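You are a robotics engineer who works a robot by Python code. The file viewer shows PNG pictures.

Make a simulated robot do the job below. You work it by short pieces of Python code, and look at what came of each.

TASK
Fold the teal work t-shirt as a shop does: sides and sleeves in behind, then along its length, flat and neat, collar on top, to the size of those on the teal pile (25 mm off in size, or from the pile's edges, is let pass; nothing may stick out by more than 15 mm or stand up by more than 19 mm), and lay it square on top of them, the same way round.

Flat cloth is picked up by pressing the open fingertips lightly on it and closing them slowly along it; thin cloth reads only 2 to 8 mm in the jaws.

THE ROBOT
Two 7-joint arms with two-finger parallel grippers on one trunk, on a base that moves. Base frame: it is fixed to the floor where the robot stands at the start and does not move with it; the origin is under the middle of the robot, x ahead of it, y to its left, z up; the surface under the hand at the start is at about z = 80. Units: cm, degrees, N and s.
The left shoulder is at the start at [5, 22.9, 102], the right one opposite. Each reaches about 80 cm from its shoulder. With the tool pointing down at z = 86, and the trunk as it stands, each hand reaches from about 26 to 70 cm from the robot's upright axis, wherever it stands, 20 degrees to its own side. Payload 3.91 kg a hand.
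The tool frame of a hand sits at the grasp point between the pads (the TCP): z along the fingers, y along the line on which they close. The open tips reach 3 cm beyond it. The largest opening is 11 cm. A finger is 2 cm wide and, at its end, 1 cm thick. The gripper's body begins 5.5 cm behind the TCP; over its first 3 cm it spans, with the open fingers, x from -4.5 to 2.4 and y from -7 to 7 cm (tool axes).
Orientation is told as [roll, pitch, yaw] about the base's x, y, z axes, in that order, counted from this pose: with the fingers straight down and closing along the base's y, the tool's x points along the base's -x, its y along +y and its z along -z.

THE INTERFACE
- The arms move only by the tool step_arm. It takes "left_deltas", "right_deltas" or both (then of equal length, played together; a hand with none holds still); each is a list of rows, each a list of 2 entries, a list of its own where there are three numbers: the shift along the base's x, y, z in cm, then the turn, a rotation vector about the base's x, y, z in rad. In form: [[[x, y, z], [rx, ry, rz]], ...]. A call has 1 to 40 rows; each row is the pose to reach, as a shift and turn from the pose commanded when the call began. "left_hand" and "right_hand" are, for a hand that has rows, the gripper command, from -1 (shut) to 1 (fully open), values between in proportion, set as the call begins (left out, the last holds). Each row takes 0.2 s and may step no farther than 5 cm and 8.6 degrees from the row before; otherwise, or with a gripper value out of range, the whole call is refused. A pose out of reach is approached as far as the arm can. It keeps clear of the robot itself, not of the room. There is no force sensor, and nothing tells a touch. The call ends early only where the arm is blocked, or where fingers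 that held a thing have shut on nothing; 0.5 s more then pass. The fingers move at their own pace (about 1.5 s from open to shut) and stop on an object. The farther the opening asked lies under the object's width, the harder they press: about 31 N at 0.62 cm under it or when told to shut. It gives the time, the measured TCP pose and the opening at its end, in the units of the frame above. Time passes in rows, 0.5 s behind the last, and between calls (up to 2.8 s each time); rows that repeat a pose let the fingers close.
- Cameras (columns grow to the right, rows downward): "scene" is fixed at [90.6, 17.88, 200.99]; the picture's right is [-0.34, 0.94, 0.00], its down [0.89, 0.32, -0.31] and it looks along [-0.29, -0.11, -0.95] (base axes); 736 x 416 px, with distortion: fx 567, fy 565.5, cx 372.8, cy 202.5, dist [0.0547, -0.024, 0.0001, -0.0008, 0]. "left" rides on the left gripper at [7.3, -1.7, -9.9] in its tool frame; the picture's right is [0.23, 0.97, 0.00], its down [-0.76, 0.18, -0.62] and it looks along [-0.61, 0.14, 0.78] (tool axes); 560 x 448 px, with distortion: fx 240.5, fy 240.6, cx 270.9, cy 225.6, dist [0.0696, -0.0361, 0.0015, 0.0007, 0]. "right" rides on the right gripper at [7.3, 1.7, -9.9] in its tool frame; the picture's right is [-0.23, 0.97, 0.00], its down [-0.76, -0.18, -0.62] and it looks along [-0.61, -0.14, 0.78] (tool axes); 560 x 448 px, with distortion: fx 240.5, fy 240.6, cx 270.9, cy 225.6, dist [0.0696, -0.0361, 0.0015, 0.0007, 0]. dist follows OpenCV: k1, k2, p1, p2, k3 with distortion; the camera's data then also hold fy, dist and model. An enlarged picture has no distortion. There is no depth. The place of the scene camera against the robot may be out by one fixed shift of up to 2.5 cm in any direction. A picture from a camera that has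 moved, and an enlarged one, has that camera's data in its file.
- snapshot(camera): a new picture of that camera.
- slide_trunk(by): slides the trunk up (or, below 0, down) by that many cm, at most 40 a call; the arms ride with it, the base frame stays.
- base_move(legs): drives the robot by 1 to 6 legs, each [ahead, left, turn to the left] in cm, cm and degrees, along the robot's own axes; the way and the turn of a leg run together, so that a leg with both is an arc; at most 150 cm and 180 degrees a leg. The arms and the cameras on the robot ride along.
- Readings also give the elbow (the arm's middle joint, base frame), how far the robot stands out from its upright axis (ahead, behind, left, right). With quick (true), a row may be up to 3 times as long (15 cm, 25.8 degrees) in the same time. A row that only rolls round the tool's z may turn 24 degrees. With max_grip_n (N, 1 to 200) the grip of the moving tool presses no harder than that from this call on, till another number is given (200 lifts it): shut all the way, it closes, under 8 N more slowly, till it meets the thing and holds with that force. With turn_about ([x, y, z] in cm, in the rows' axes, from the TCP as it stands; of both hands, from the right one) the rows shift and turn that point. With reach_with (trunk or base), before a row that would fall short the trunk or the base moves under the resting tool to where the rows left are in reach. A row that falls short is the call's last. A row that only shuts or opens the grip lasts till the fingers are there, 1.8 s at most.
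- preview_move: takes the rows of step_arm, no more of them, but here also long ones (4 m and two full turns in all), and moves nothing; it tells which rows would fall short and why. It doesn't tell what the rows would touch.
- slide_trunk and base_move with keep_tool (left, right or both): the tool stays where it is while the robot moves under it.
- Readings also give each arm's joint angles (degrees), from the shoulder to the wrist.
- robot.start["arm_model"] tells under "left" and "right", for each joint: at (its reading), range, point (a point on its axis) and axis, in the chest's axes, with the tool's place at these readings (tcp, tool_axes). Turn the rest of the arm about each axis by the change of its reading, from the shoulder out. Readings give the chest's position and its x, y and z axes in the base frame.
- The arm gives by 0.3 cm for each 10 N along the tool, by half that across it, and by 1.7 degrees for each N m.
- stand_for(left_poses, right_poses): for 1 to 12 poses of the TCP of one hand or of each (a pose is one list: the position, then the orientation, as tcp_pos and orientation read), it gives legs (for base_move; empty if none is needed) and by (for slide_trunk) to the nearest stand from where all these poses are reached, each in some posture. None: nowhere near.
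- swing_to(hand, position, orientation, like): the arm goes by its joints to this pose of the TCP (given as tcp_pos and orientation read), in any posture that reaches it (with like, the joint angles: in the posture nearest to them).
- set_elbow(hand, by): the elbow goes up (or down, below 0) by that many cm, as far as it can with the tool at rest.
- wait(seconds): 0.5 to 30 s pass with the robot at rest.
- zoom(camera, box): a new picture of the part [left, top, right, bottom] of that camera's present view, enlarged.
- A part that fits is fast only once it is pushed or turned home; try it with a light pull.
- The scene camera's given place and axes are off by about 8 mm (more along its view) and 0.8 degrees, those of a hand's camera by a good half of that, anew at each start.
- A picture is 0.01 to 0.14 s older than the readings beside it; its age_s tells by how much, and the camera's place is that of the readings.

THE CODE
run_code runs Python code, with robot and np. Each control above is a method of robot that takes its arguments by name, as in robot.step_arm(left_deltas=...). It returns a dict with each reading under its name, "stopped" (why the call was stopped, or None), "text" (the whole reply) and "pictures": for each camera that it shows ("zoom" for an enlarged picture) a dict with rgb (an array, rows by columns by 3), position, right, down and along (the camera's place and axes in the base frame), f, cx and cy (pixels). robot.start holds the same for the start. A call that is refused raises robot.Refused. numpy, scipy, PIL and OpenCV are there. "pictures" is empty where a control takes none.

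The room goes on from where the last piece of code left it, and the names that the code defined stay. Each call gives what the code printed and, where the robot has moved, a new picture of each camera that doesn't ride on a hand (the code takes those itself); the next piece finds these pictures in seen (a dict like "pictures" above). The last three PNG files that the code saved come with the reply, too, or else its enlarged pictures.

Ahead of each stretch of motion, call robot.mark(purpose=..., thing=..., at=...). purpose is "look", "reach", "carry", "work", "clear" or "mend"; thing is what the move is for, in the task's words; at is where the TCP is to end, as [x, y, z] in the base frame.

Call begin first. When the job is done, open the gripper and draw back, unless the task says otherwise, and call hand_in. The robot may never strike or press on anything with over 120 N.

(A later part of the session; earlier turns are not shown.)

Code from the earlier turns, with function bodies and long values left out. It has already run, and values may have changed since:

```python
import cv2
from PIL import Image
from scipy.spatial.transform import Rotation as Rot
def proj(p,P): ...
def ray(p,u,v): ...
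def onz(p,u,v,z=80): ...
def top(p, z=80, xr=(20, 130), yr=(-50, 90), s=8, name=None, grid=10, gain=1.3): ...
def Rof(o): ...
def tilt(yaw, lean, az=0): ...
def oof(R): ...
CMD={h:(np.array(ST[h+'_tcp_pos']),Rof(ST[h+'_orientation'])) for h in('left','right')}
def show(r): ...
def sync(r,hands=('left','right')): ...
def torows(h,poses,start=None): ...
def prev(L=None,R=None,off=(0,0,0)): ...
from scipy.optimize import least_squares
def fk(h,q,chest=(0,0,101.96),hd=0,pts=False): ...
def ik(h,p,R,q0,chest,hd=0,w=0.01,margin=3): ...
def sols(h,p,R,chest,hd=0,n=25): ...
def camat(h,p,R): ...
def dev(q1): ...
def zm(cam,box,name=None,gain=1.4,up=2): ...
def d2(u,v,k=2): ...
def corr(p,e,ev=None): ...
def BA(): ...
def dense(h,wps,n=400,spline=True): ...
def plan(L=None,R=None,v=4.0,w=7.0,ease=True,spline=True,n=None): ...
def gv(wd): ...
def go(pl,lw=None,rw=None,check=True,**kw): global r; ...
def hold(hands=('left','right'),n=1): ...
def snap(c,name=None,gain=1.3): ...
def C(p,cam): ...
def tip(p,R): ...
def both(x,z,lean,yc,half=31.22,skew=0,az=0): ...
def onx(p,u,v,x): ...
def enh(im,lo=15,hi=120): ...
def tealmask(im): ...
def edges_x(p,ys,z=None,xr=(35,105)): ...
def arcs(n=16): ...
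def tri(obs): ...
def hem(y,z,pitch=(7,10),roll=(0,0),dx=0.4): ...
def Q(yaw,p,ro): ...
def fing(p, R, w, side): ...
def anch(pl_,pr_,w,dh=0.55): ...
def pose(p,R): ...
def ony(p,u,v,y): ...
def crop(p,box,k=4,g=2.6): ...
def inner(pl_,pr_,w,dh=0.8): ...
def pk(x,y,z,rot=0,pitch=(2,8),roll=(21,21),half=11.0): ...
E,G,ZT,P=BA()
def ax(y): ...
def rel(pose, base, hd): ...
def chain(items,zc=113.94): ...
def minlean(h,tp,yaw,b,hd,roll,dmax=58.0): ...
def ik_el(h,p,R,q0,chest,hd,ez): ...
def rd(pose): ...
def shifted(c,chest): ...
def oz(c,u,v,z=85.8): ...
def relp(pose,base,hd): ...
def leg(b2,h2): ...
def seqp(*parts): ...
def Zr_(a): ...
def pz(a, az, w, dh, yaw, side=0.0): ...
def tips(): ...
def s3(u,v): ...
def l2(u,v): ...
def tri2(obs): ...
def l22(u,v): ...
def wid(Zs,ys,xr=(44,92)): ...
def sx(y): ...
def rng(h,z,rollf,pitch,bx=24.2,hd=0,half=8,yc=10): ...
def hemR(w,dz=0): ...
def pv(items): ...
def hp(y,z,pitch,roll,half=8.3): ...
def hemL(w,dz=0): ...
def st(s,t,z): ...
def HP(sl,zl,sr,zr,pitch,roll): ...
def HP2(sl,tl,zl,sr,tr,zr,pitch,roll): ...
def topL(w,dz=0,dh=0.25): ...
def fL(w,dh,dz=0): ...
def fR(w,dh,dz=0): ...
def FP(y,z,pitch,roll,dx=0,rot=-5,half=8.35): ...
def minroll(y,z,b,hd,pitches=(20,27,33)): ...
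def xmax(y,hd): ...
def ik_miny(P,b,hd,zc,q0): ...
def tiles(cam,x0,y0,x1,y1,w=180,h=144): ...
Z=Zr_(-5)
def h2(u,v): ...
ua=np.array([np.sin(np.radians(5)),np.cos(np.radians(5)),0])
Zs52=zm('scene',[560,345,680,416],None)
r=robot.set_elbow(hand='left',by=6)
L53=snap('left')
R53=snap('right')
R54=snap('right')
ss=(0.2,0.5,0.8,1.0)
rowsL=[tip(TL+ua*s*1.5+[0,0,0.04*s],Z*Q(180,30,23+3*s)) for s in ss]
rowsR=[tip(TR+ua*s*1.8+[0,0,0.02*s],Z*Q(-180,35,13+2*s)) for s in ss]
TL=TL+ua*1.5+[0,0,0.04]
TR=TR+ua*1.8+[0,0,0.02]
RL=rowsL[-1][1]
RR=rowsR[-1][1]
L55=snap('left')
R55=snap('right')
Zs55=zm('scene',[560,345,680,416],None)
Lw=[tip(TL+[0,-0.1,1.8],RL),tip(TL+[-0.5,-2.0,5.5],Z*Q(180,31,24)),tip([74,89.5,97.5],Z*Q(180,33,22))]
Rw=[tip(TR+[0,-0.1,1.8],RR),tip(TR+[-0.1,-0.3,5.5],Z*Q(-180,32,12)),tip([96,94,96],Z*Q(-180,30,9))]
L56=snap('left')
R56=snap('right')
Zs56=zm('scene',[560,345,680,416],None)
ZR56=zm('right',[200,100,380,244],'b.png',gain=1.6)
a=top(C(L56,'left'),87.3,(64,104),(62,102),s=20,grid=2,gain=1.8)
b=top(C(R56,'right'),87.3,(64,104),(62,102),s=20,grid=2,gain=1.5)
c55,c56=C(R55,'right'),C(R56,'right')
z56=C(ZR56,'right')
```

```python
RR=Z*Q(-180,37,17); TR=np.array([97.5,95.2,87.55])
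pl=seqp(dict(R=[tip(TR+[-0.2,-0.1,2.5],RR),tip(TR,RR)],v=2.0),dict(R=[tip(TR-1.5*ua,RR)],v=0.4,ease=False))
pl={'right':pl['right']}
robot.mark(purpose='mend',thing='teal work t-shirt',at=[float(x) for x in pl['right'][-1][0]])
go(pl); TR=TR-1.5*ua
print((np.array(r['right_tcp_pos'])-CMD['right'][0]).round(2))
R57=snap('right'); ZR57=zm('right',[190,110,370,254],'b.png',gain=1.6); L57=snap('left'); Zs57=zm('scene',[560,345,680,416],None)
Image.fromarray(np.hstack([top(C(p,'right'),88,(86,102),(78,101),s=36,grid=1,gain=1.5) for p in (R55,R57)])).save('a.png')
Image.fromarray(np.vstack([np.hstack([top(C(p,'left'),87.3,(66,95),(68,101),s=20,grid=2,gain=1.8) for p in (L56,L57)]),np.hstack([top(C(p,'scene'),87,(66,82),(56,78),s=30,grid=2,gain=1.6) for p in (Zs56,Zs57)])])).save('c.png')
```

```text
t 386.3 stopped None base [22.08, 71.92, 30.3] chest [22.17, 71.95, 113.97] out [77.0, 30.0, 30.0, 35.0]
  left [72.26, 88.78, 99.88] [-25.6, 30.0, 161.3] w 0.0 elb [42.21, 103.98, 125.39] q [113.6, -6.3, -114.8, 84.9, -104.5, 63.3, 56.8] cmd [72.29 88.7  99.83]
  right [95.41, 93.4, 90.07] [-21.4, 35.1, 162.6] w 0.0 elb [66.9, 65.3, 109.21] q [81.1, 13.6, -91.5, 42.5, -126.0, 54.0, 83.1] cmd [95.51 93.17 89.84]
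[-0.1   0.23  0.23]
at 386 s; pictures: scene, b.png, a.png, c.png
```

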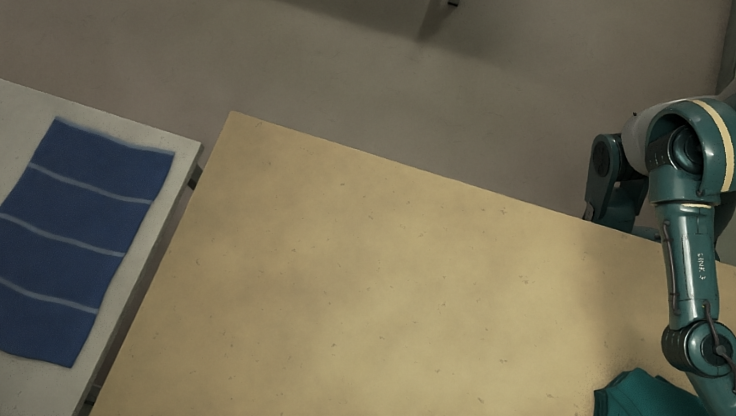

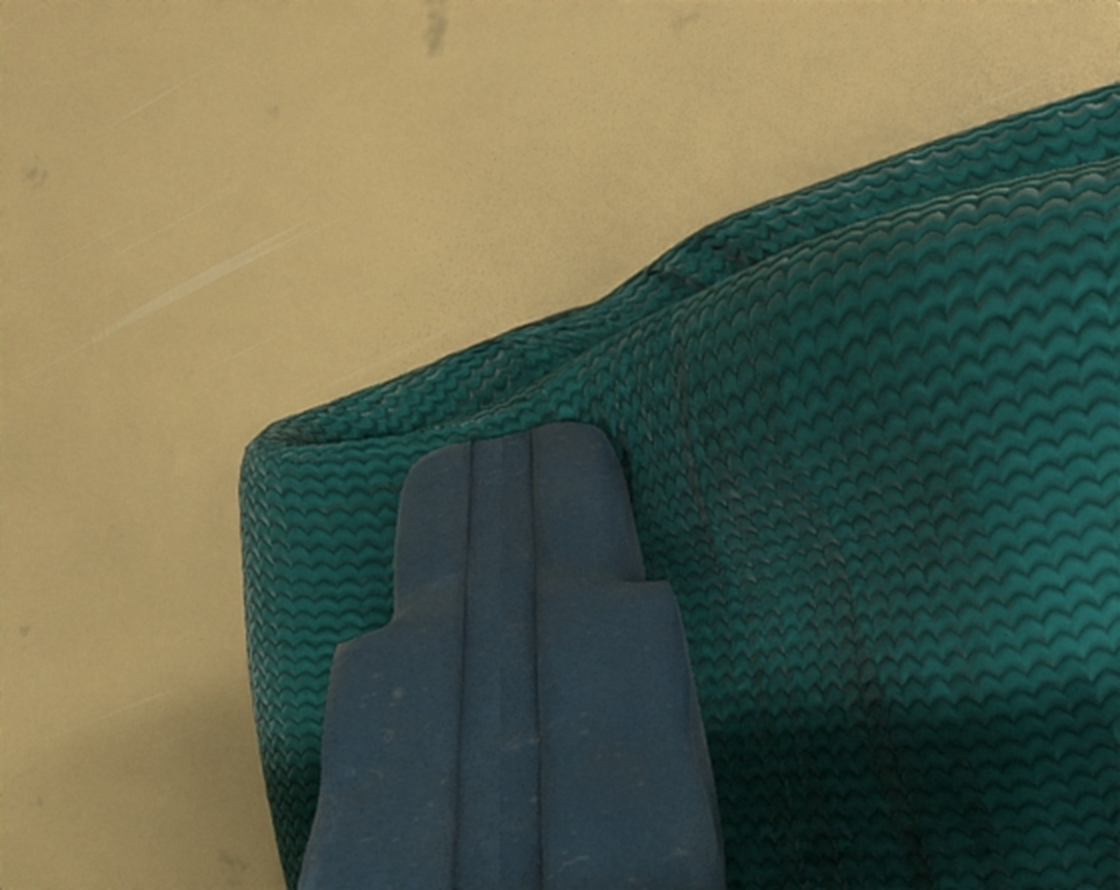

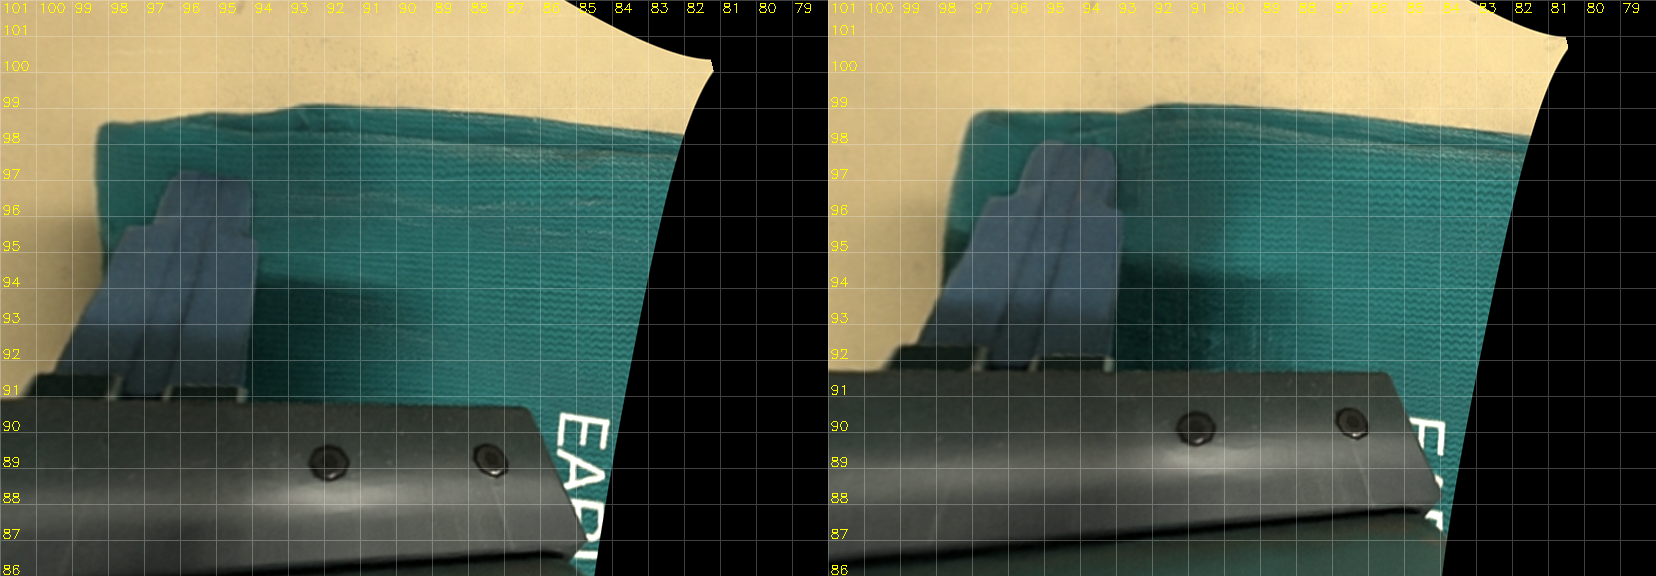

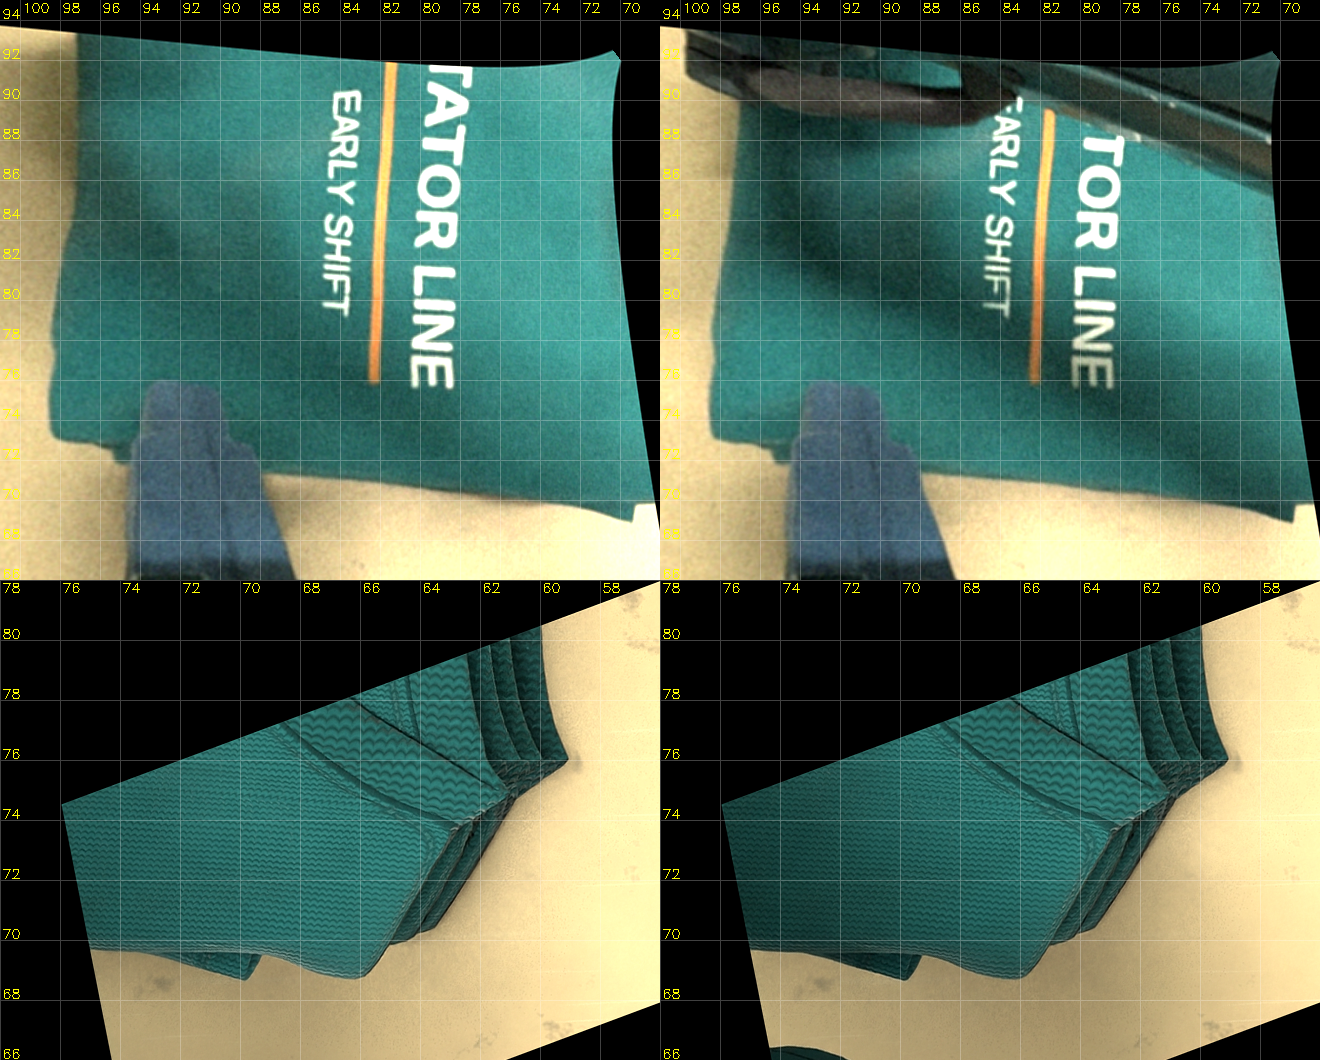

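```python
Rw=[tip(TR+[0,0,1.6],RR),tip(TR+[-0.3,-0.3,5],Z*Q(-180,34,14)),tip([96,92,96],Z*Q(-180,30,9))]
robot.mark(purpose='clear',thing='teal work t-shirt',at=[float(x) for x in Rw[-1][0]])
go(plan(R=Rw,v=2.6))
R58=snap('right'); L58=snap('left')
TR58=tiles('right',200,45,560,290); TL58=tiles('left',215,0,560,300)
ZR58=zm('right',[190,100,370,244],'b.png',gain=1.6)
Image.fromarray(np.hstack([top(C(p,'right'),88,(84,102),(74,101),s=30,grid=1,gain=1.5) for p in (R56,R58)])).save('a.png')
```

```text
t 387.8 stopped None base [22.08, 71.92, 30.3] chest [22.2, 71.94, 113.97] out [75.0, 30.0, 30.0, 34.0]
  left [72.29, 88.77, 99.87] [-25.6, 30.0, 161.3] w 0.0 elb [42.21, 103.98, 125.39] q [113.6, -6.3, -114.8, 84.9, -104.5, 63.3, 56.8] cmd [72.29 88.7  99.83]
  right [94.43, 91.73, 98.65] [-10.5, 29.6, 169.8] w 0.0 elb [67.19, 65.58, 114.1] q [90.1, 13.4, -87.7, 41.2, -115.7, 71.1, 69.2] cmd [94.47 91.73 98.57]
at 388 s; pictures: scene, b.png, a.png
```

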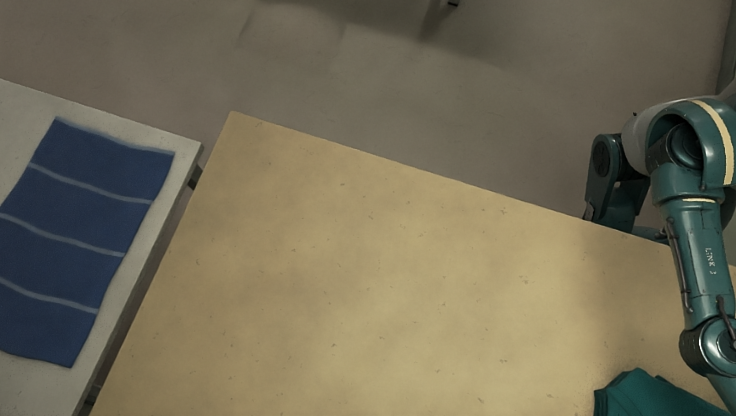

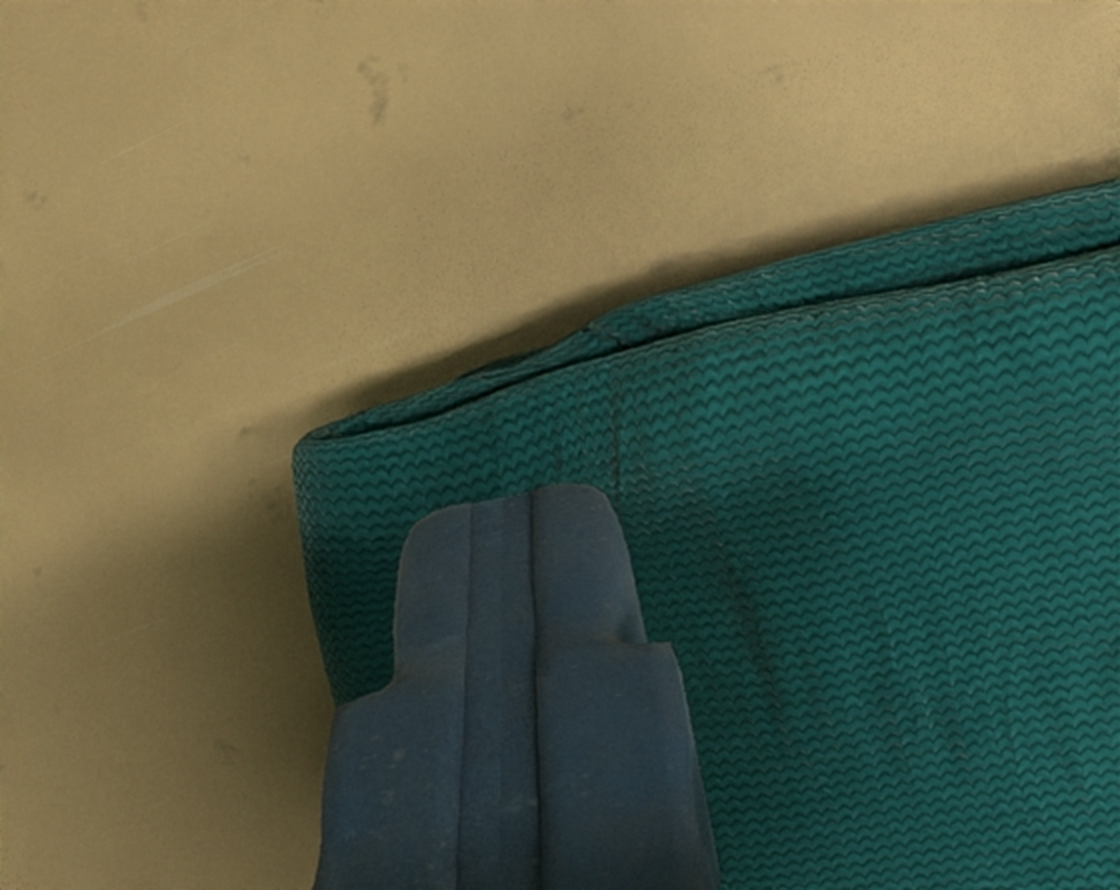

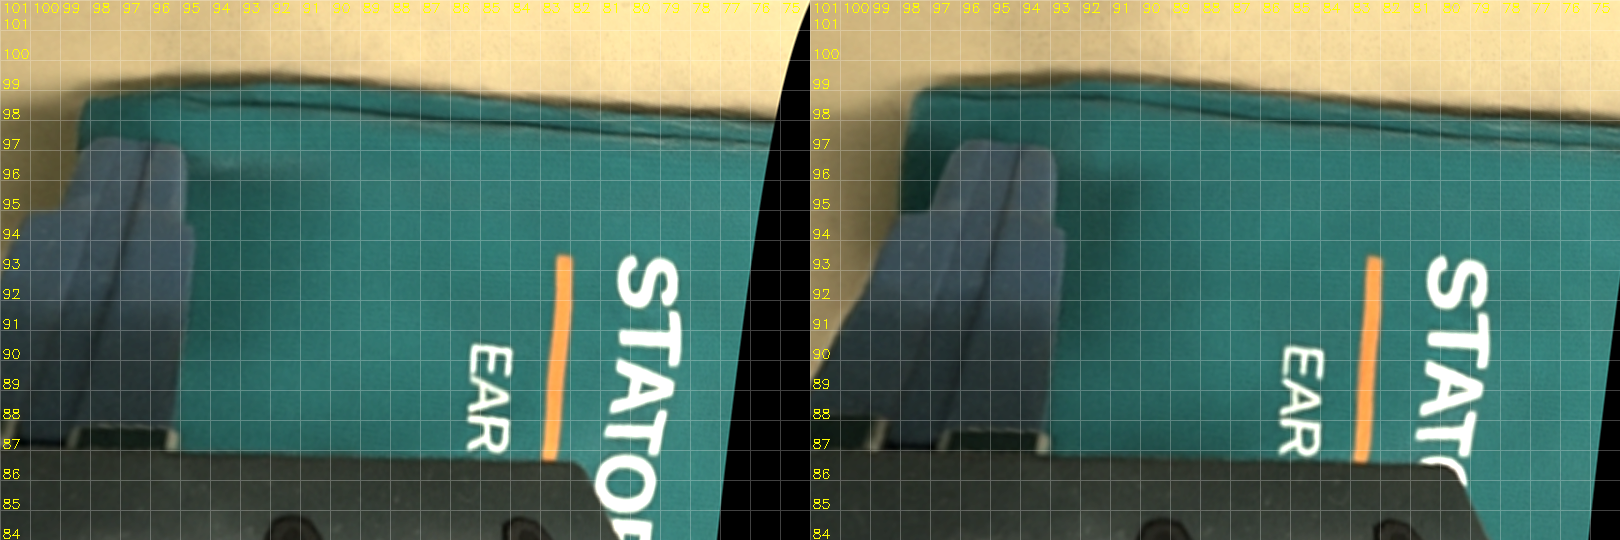

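```python
Lv=tip([71,78,102],Z*Q(180,35,12)); Rv=tip([95,72,101],Z*Q(-180,25,6))
robot.mark(purpose='clear',thing='teal work t-shirt',at=[float(x) for x in Rv[0]])
go(plan(L=[Lv],R=[Rv],v=3.5))
L59=snap('left','b.png',1.4); R59=snap('right','c.png',1.3)
TR59=tiles('right',85,130,440,310,120,96); TL59=tiles('left',115,0,490,245,120,96); Zs59=zm('scene',[560,345,680,416],None)
a=top(C(L59,'left'),87.3,(62,104),(56,102),s=18,grid=2,gain=1.5)
b=top(C(R59,'right'),87.3,(62,104),(56,102),s=18,grid=2,gain=1.4)
Image.fromarray(np.hstack([a,b])).save('a.png')
```

```text
t 389.8 stopped None base [22.08, 71.92, 30.3] chest [22.23, 71.94, 114.29] out [64.0, 30.0, 30.0, 51.0]
  left [69.15, 77.6, 104.4] [-14.8, 34.2, 166.7] w 0.0 elb [42.61, 100.0, 127.31] q [116.8, -13.2, -104.1, 86.1, -100.1, 66.9, 66.5] cmd [ 69.24  77.64 104.4 ]
  right [93.68, 71.81, 103.72] [-7.0, 25.0, 172.0] w 0.0 elb [68.0, 46.6, 116.2] q [94.6, 48.9, -85.2, 76.3, -108.7, 81.8, 64.2] cmd [ 93.71  71.83 103.7 ]
at 390 s; pictures: scene, b.png, c.png, a.png
```

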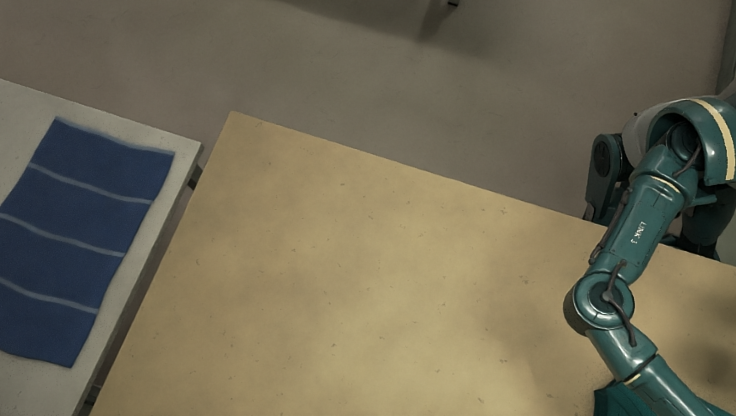

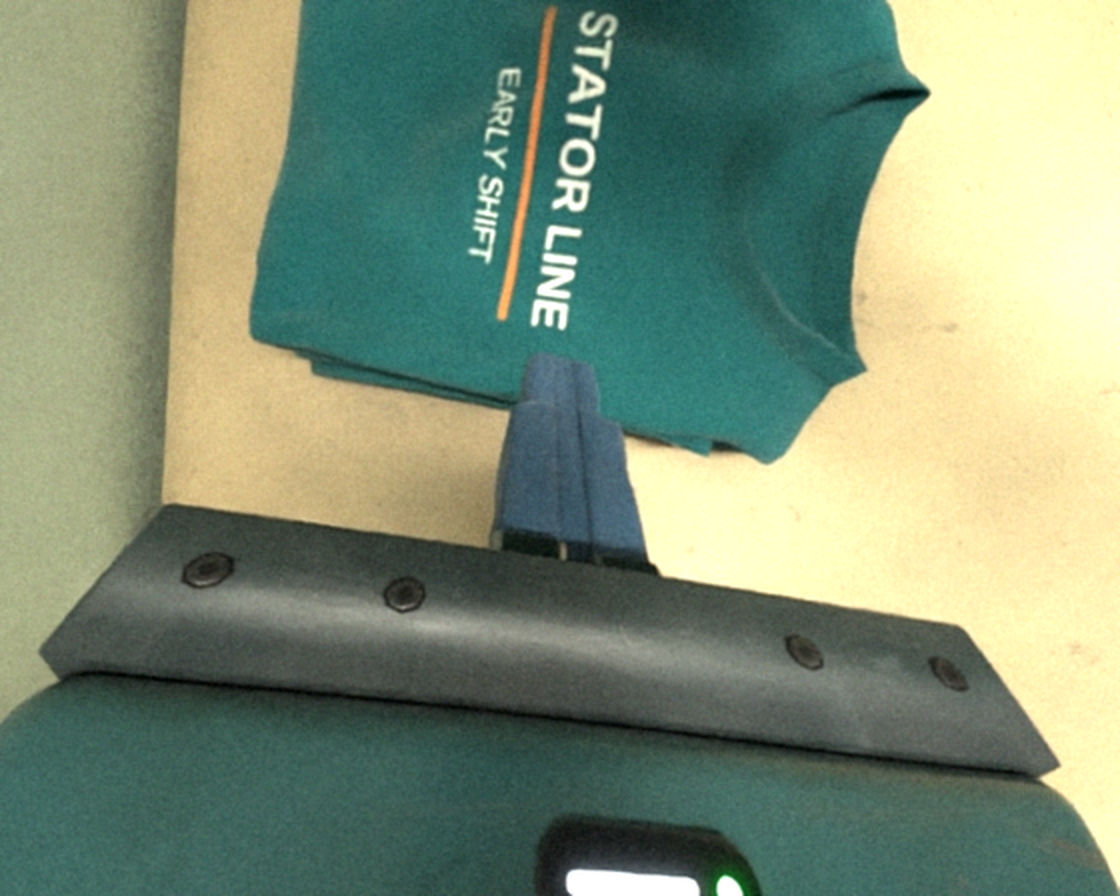

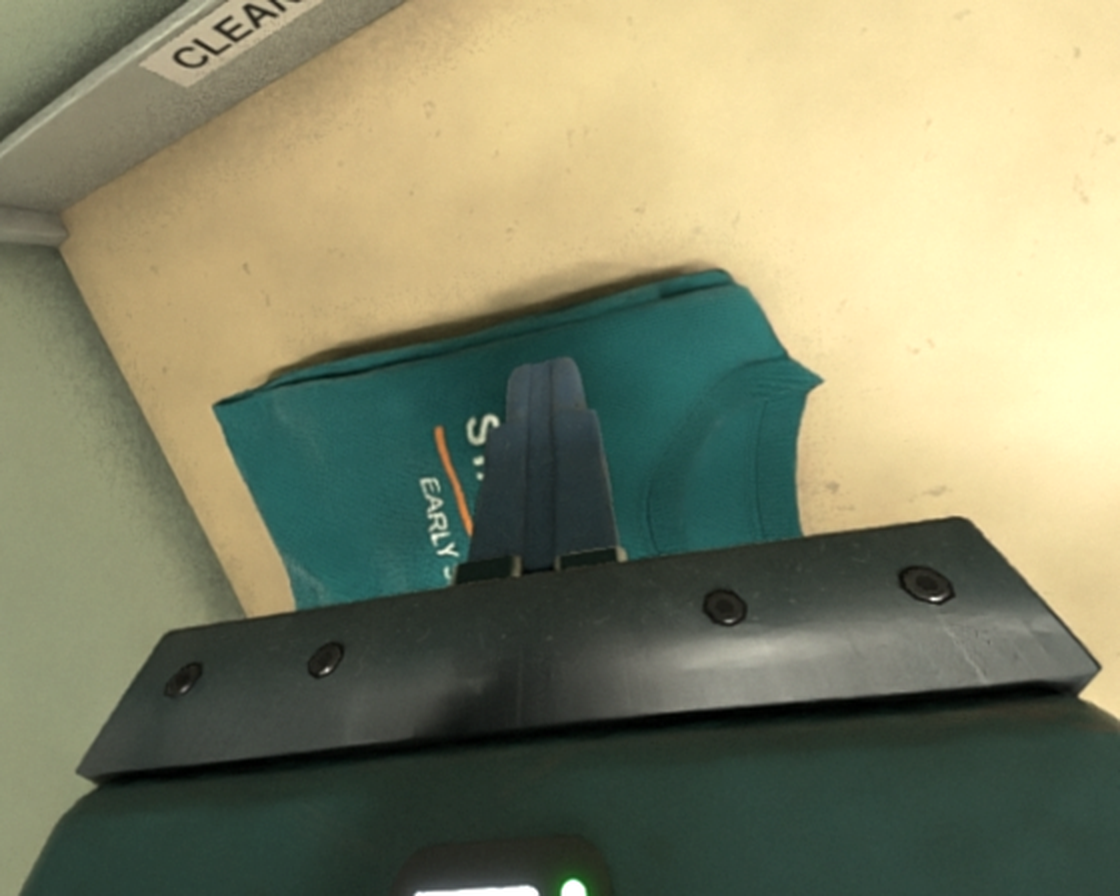

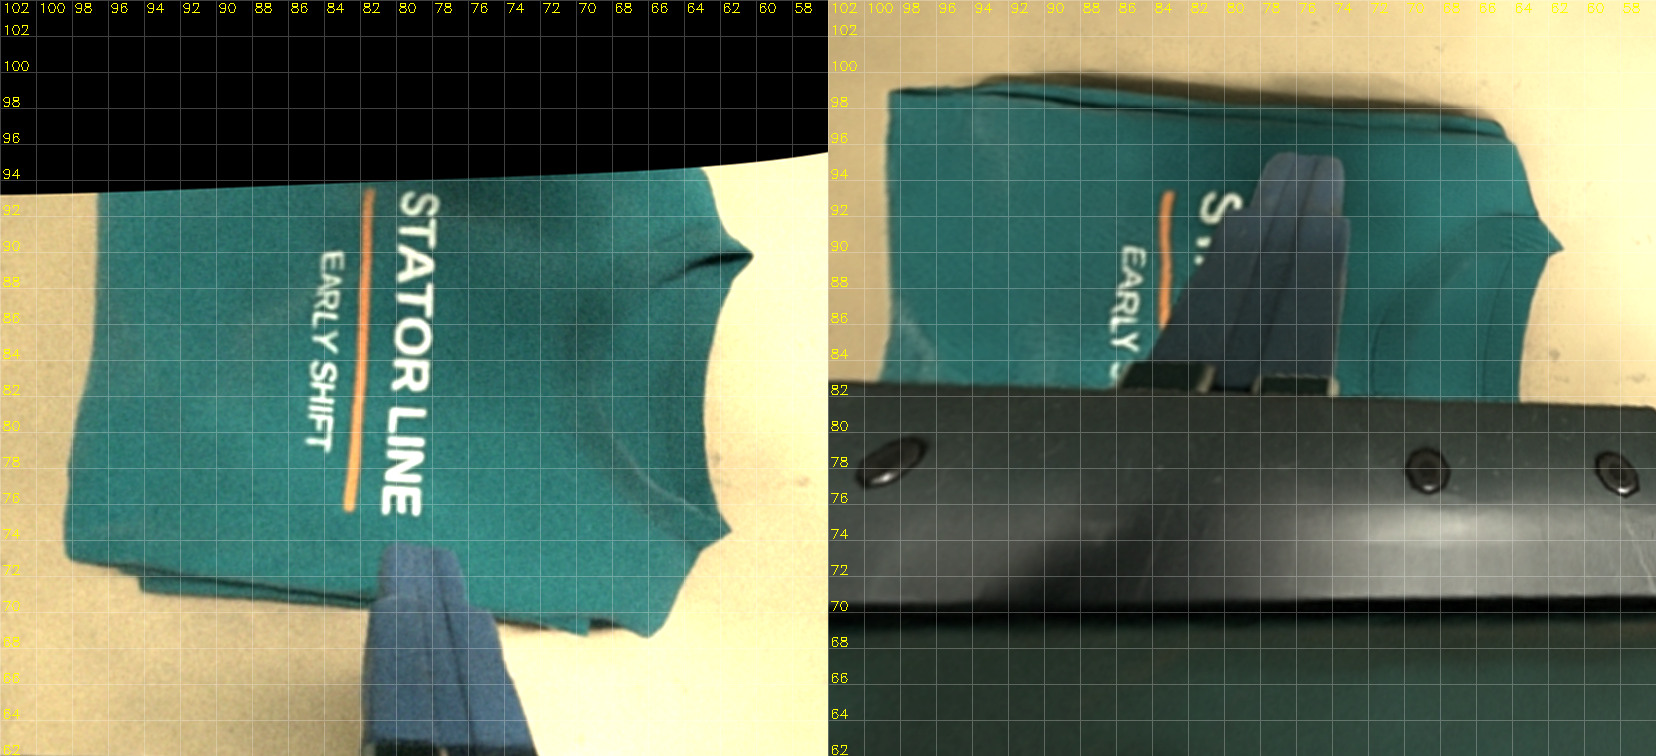

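```python
from scipy import ndimage as ndi
def mosaic(T,cam,z,xr,yr,s,ev=None,gray=False):
    xs=xr[1]-np.arange(int((xr[1]-xr[0])*s))/s; ys=yr[1]-np.arange(int((yr[1]-yr[0])*s))/s
    X,Y=np.meshgrid(xs,ys,indexing='ij'); Zz=np.full_like(X,z) if np.isscalar(z) else z
    P=np.stack([X,Y,Zz],-1); out=np.zeros(X.shape+(3,),np.float32); best=np.zeros(X.shape,np.float32)
    for p in T:
        c=corr(p,E[cam],ev); uv=np.nan_to_num(proj(c,P),nan=-10).astype(np.float32); H,W=p['rgb'].shape[:2]
        w=np.minimum(np.minimum(uv[...,0],W-1-uv[...,0]),np.minimum(uv[...,1],H-1-uv[...,1]))
        w=np.where(w>1,w+(1000 if p['f']>300 else 0),0)
        im=cv2.remap(np.ascontiguousarray(p['rgb']).astype(np.float32),uv[...,0],uv[...,1],cv2.INTER_LINEAR)
        m=w>best; out[m]=im[m]; best[m]=w[m]
    return out
V={'R58':(TR58+[R58],'right'),'R59':(TR59+[R59],'right'),'L58':(TL58+[L58],'left'),'L59':(TL59+[L59],'left')}
ims=[np.clip(mosaic(T,cam,80.35,(58,112),(50,108),14)*1.3,0,255).astype(np.uint8) for T,cam in V.values()]
Image.fromarray(np.vstack([np.hstack(ims[:2]),np.hstack(ims[2:])])).save('a.png')
ZRd=zm('right',[310,120,430,216],'b.png',gain=1.5); ZRe=zm('right',[95,165,215,261],'c.png',gain=1.6)
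```

```text
at 390 s; pictures: a.png, b.png, c.png
```

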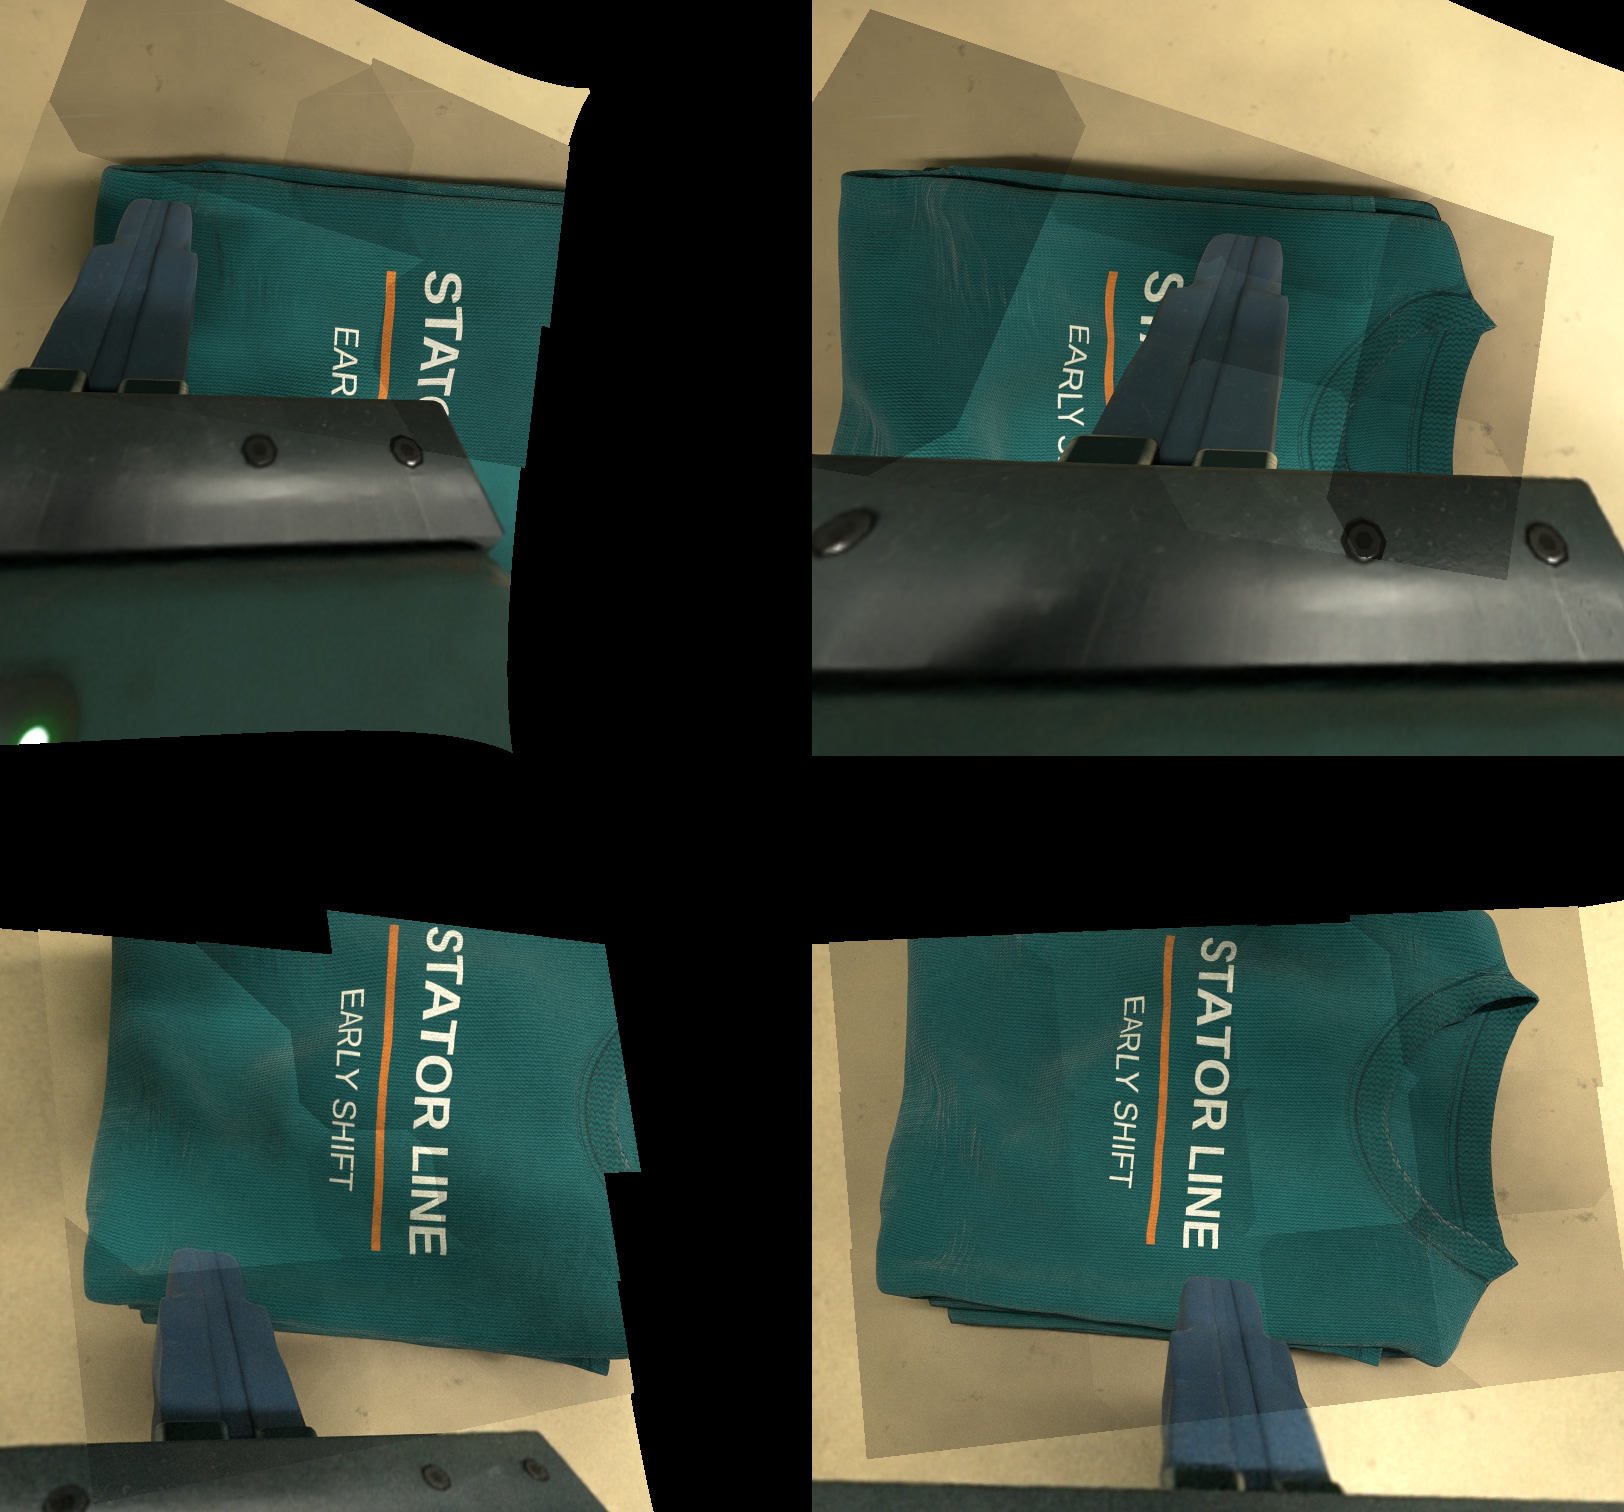

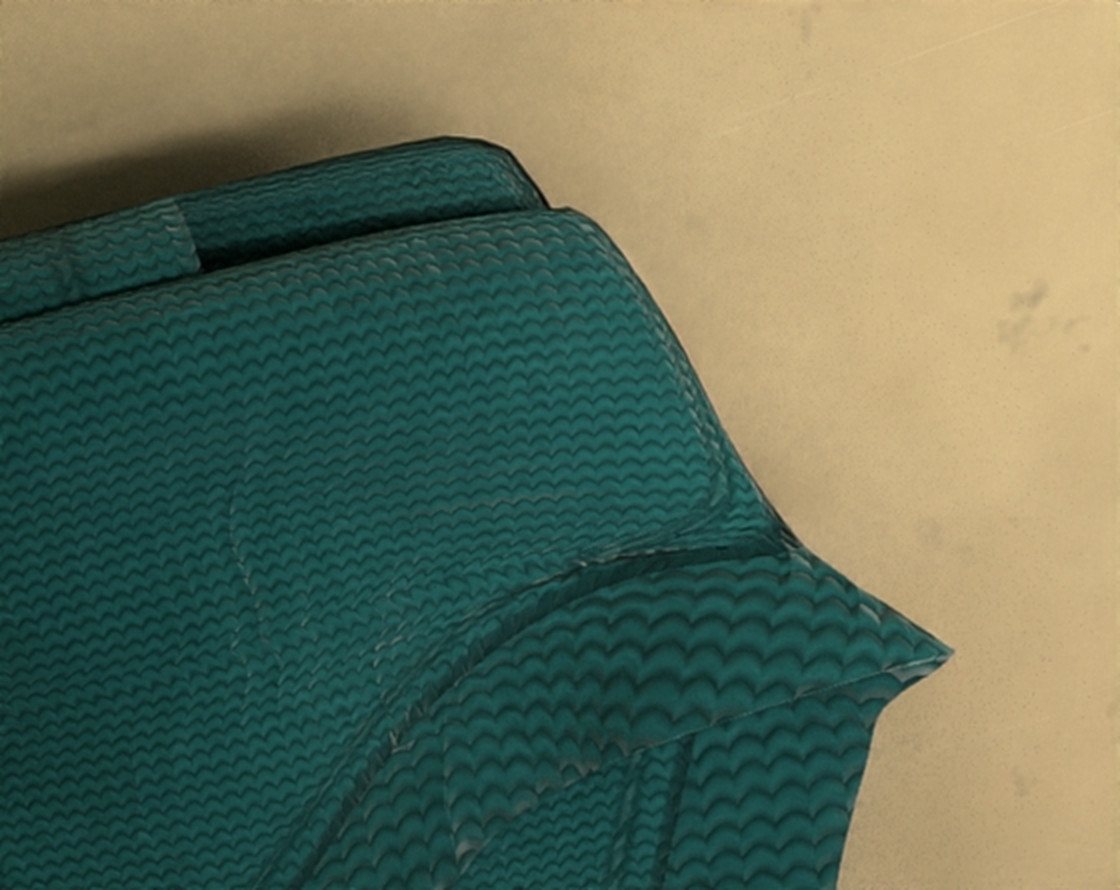

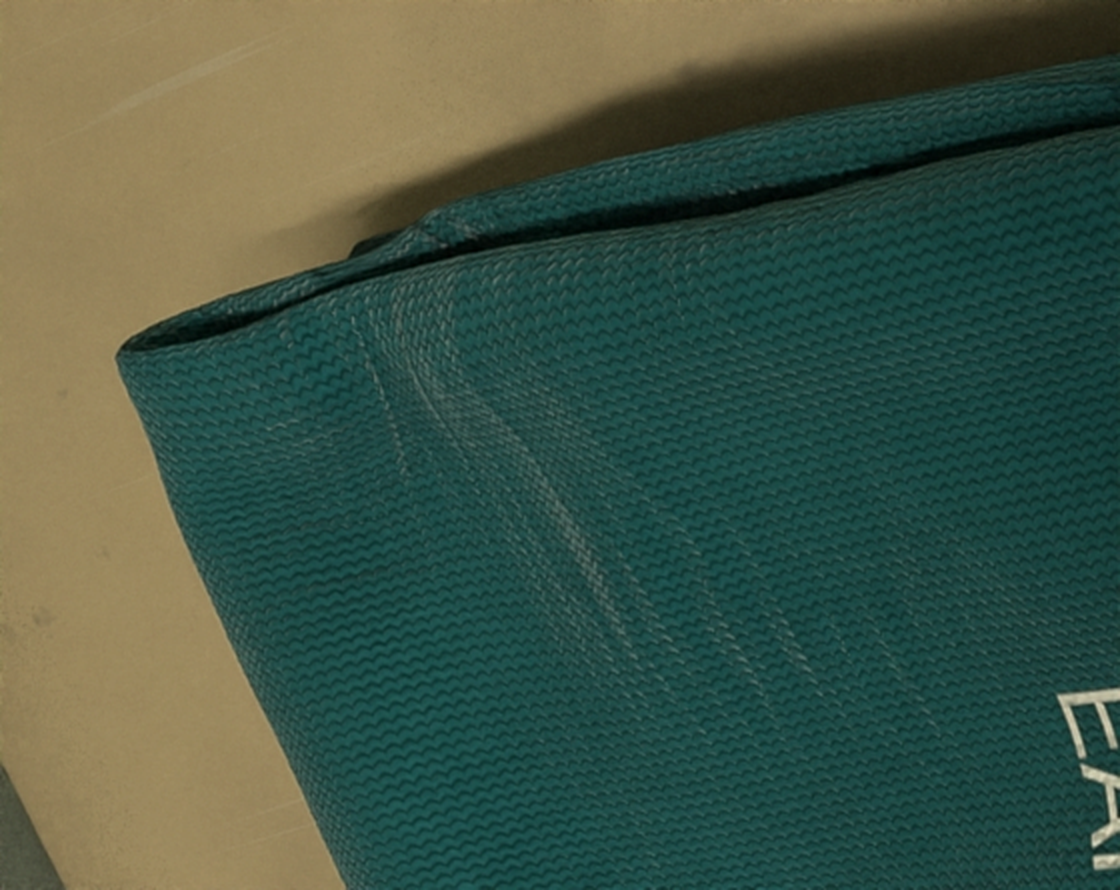

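```python
TR59b=tiles('right',40,40,560,200,140,112)+tiles('right',400,160,560,280,140,112)
TL59b=tiles('left',80,0,200,260,120,96)+tiles('left',420,0,560,310,140,112)+tiles('left',130,180,460,300,140,112)
def hp(p,s1=0.7,s2=6):
    g=np.log(p['rgb'].astype(np.float32).mean(2)+12); h=cv2.GaussianBlur(g,(0,0),s1)-cv2.GaussianBlur(g,(0,0),s2)
    rgb=p['rgb'].astype(np.float32); q=dict(p)
    tab=((rgb[...,0]>rgb[...,2]*1.25)&(rgb[...,0]>rgb[...,1]*0.98)&(rgb[...,0]<rgb[...,1]*1.45)).astype(np.float32)
    q['rgb']=np.dstack([h,tab,np.ones_like(h)]); return q
V={'R58':(TR58,'right'),'R59':(TR59+TR59b,'right'),'L58':(TL58,'left'),'L59':(TL59+TL59b,'left')}
VH={k:([hp(p,1.0,14) for p in T],cam) for k,(T,cam) in V.items()}
VH['S']=([hp(zm('scene',b_,None),1.0,14) for b_ in([470,330,620,416],[600,300,736,378],[620,350,736,416])],'scene')
xr,yr,s=(56,114),(46,108),20
M={k:mosaic(T,cam,80.35,xr,yr,s) for k,(T,cam) in VH.items()}
def p2w(i,j,z,xr,yr,s): return np.array([xr[1]-i/s,yr[1]-j/s,z])
def match(A,B,mA,mB,half,srch,step,thr):
    out=[]; H,W=A.shape
    okA=cv2.erode(mA.astype(np.uint8),np.ones((2*half+9,2*half+9),np.uint8))
    okB=cv2.erode(mB.astype(np.uint8),np.ones((2*half+9,2*half+9),np.uint8))
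    for i in range(half+srch,H-half-srch,step):
        for j in range(half+srch,W-half-srch,step):
            if not okA[i,j]: continue
            t=A[i-half:i+half+1,j-half:j+half+1]
            n=cv2.matchTemplate(B[i-half-srch:i+half+srch+1,j-half-srch:j+half+srch+1],t,cv2.TM_CCOEFF_NORMED)
            n=np.where(okB[i-srch:i+srch+1,j-srch:j+srch+1]>0,n,-1)
            a,b=np.unravel_index(np.argmax(n),n.shape)
            if n[a,b]<thr or min(a,b)<1 or max(a,b)>=2*srch or n[a-1:a+2,b-1:b+2].min()<0: continue
            m=n.copy(); m[max(a-5,0):a+6,max(b-5,0):b+6]=-1
            if m.max()>n[a,b]*0.85: continue
            da=0.5*(n[a-1,b]-n[a+1,b])/(n[a-1,b]-2*n[a,b]+n[a+1,b]); db=0.5*(n[a,b-1]-n[a,b+1])/(n[a,b-1]-2*n[a,b]+n[a,b+1])
            out.append((i,j,i+a-srch+da,j+b-srch+db,n[a,b]))
    return out
import itertools
MT=[]
for ka,kb in itertools.combinations(M,2):
    A,B=M[ka],M[kb]
    o=match(np.ascontiguousarray(A[...,0]),np.ascontiguousarray(B[...,0]),A[...,1]>0.5,B[...,1]>0.5,22,34,30,0.55)
    d=np.array([[-(c-a)/s,-(e-b)/s] for a,b,c,e,_ in o])
    print(ka,kb,len(o),np.median(d,0).round(2) if len(o) else '',d.std(0).round(2) if len(o) else '')
    MT+=[(ka,kb,p2w(a,b,80.35,xr,yr,s),p2w(c,e,80.35,xr,yr,s)) for a,b,c,e,_ in o]
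```

```text
R58 R59 16 [-0.03  0.  ] [0.01 0.02]
R58 L58 0  
R58 L59 0  
R58 S 0  
R59 L58 0  
R59 L59 19 [-0.7  -1.15] [0.06 0.07]
R59 S 9 [-0.47 -0.64] [0.01 0.04]
L58 L59 0  
L58 S 1 [-0.01  0.36] [0. 0.]
L59 S 9 [0.19 0.62] [0.02 0.03]
at 390 s; pictures: 1035_zoom.png, 1036_zoom.png, 1037_zoom.png
```

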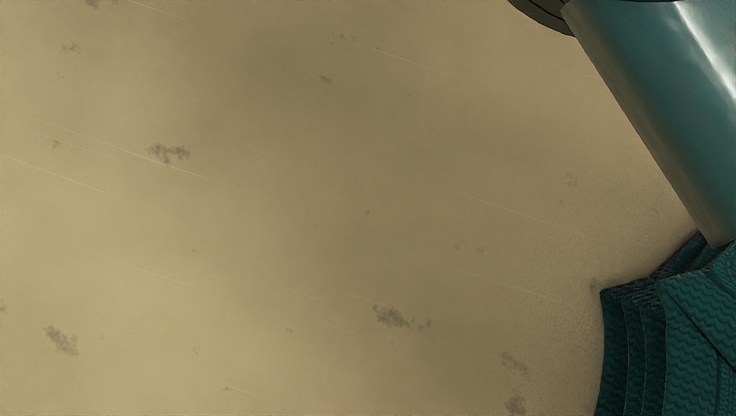

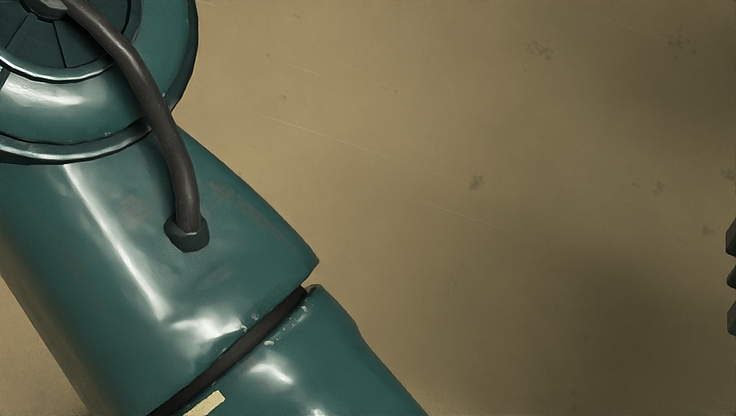

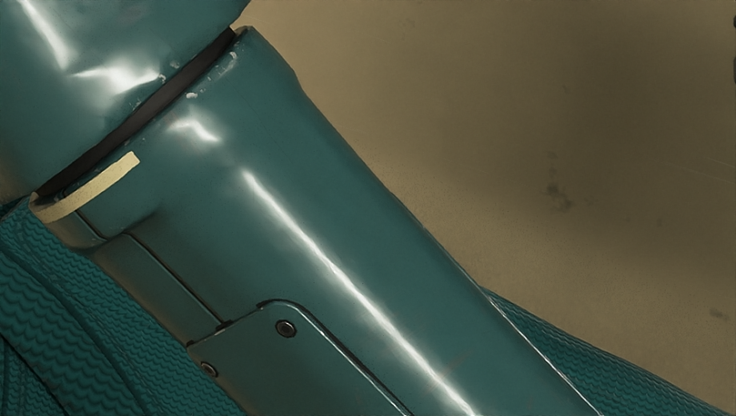

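```python
def hp2(p,s1,s2):
    q=hp(p,s1,s2); rgb=p['rgb'].astype(np.float32)
    q['rgb'][...,1]=((rgb[...,0]>rgb[...,2]*0.85)&(rgb[...,0]>60)).astype(np.float32); return q
VP={k:([hp2(p,1.0,25) for p in T],cam) for k,(T,cam) in V.items()}
xr2,yr2,s2=(70,100),(72,92),24
MP={k:mosaic(T,cam,87.7,xr2,yr2,s2) for k,(T,cam) in VP.items()}
MF=[]
for ka,kb in itertools.combinations(MP,2):
    A,B=MP[ka],MP[kb]
    o=match(np.ascontiguousarray(A[...,0]),np.ascontiguousarray(B[...,0]),A[...,2]>0.99,B[...,2]>0.99,18,40,16,0.85)
    o=[m for m in o if A[m[0]-18:m[0]+18,m[1]-18:m[1]+18,1].mean()>0.12 and 74.5<xr2[1]-m[0]/s2<94.5 and 76<yr2[1]-m[1]/s2<88]
    d=np.array([[-(c-a)/s2,-(e-b)/s2] for a,b,c,e,_ in o])
    print(ka,kb,len(o),np.median(d,0).round(2) if len(o) else '',d.std(0).round(2) if len(o) else '')
    MF+=[(ka,kb,p2w(a,b,87.7,xr2,yr2,s2),p2w(c,e,87.7,xr2,yr2,s2)) for a,b,c,e,_ in o]
O={k:C(T[0],cam)['position'] for k,(T,cam) in VH.items()}
keys=list(O)
def rays(x,k,P):
    e=x[6*keys.index(k):6*keys.index(k)+6]; d=Rot.from_rotvec(np.radians(e[3:])).apply(P-O[k]); return O[k]+e[:3],d/np.linalg.norm(d)
def res(x):
    o=[]
    for ka,kb,Pa,Pb in MT:
        oa,da=rays(x,ka,Pa); ob,db=rays(x,kb,Pb)
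        o+=list(((oa+da*(80.35-oa[2])/da[2])-(ob+db*(80.35-ob[2])/db[2]))[:2]/0.04)
    for ka,kb,Pa,Pb in MF:
        oa,da=rays(x,ka,Pa); ob,db=rays(x,kb,Pb); n=np.cross(da,db); o.append((ob-oa)@n/np.linalg.norm(n)/0.04)
    pr={'R58':0.08,'R59':0.08,'L58':0.6,'L59':0.6,'S':1.0}
    for i,k in enumerate(keys): o+=list(x[6*i:6*i+6]/pr[k])
    iL,jL=keys.index('L58'),keys.index('L59'); o+=list((x[6*iL:6*iL+6]-x[6*jL:6*jL+6])/0.15)
    return np.array(o)
sol=least_squares(res,np.zeros(30),loss='soft_l1'); EV={k:sol.x[6*i:6*i+6] for i,k in enumerate(keys)}
print({k:v.round(2) for k,v in EV.items()}, np.median(np.abs(sol.fun))*0.04)
pts={}
for ka,kb,Pa,Pb in MF:
    oa,da=rays(sol.x,ka,Pa); ob,db=rays(sol.x,kb,Pb); t=np.linalg.lstsq(np.c_[da,-db],ob-oa,rcond=None)[0]; pts.setdefault((ka,kb),[]).append(oa+da*t[0])
for k,v in pts.items():
    v=np.array(v); m=v[:,0]>87.5; print(k,len(v),'z far part',np.median(v[m,2]).round(2) if m.any() else None,'z near part',np.median(v[~m,2]).round(2) if (~m).any() else None)
```

```text
R58 R59 15 [-0.04  0.71] [0.02 0.26]
R58 L58 11 [ 0.67 -0.75] [0.4  0.08]
R58 L59 9 [ 0.26 -0.55] [0.32 0.2 ]
R59 L58 5 [ 0.29 -1.46] [0.22 0.15]
R59 L59 7 [-0.12 -1.47] [0.24 0.09]
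L58 L59 131 [-0.37 -0.07] [0.06 0.13]
{'R58': array([-0.03, -0.05,  0.02, -0.01,  0.  ,  0.02]), 'R59': array([ 0.03,  0.03, -0.01, -0.06,  0.03, -0.03]), 'L58': array([ 0.06,  0.45,  0.27,  1.13, -0.63, -0.09]), 'L59': array([ 0.19,  0.46,  0.26,  1.13, -0.74,  0.02]), 'S': array([ 0.17,  0.18,  0.25,  0.17, -0.17,  0.06])} 0.006545925673330832
('R58', 'R59') 15 z far part 88.66 z near part None
('R58', 'L58') 11 z far part 88.95 z near part None
('R58', 'L59') 9 z far part 88.99 z near part None
('R59', 'L58') 5 z far part 88.03 z near part 88.57
('R59', 'L59') 7 z far part 88.15 z near part 88.57
('L58', 'L59') 131 z far part 88.72 z near part 88.18
at 390 s; pictures: none, as the robot has not moved
```

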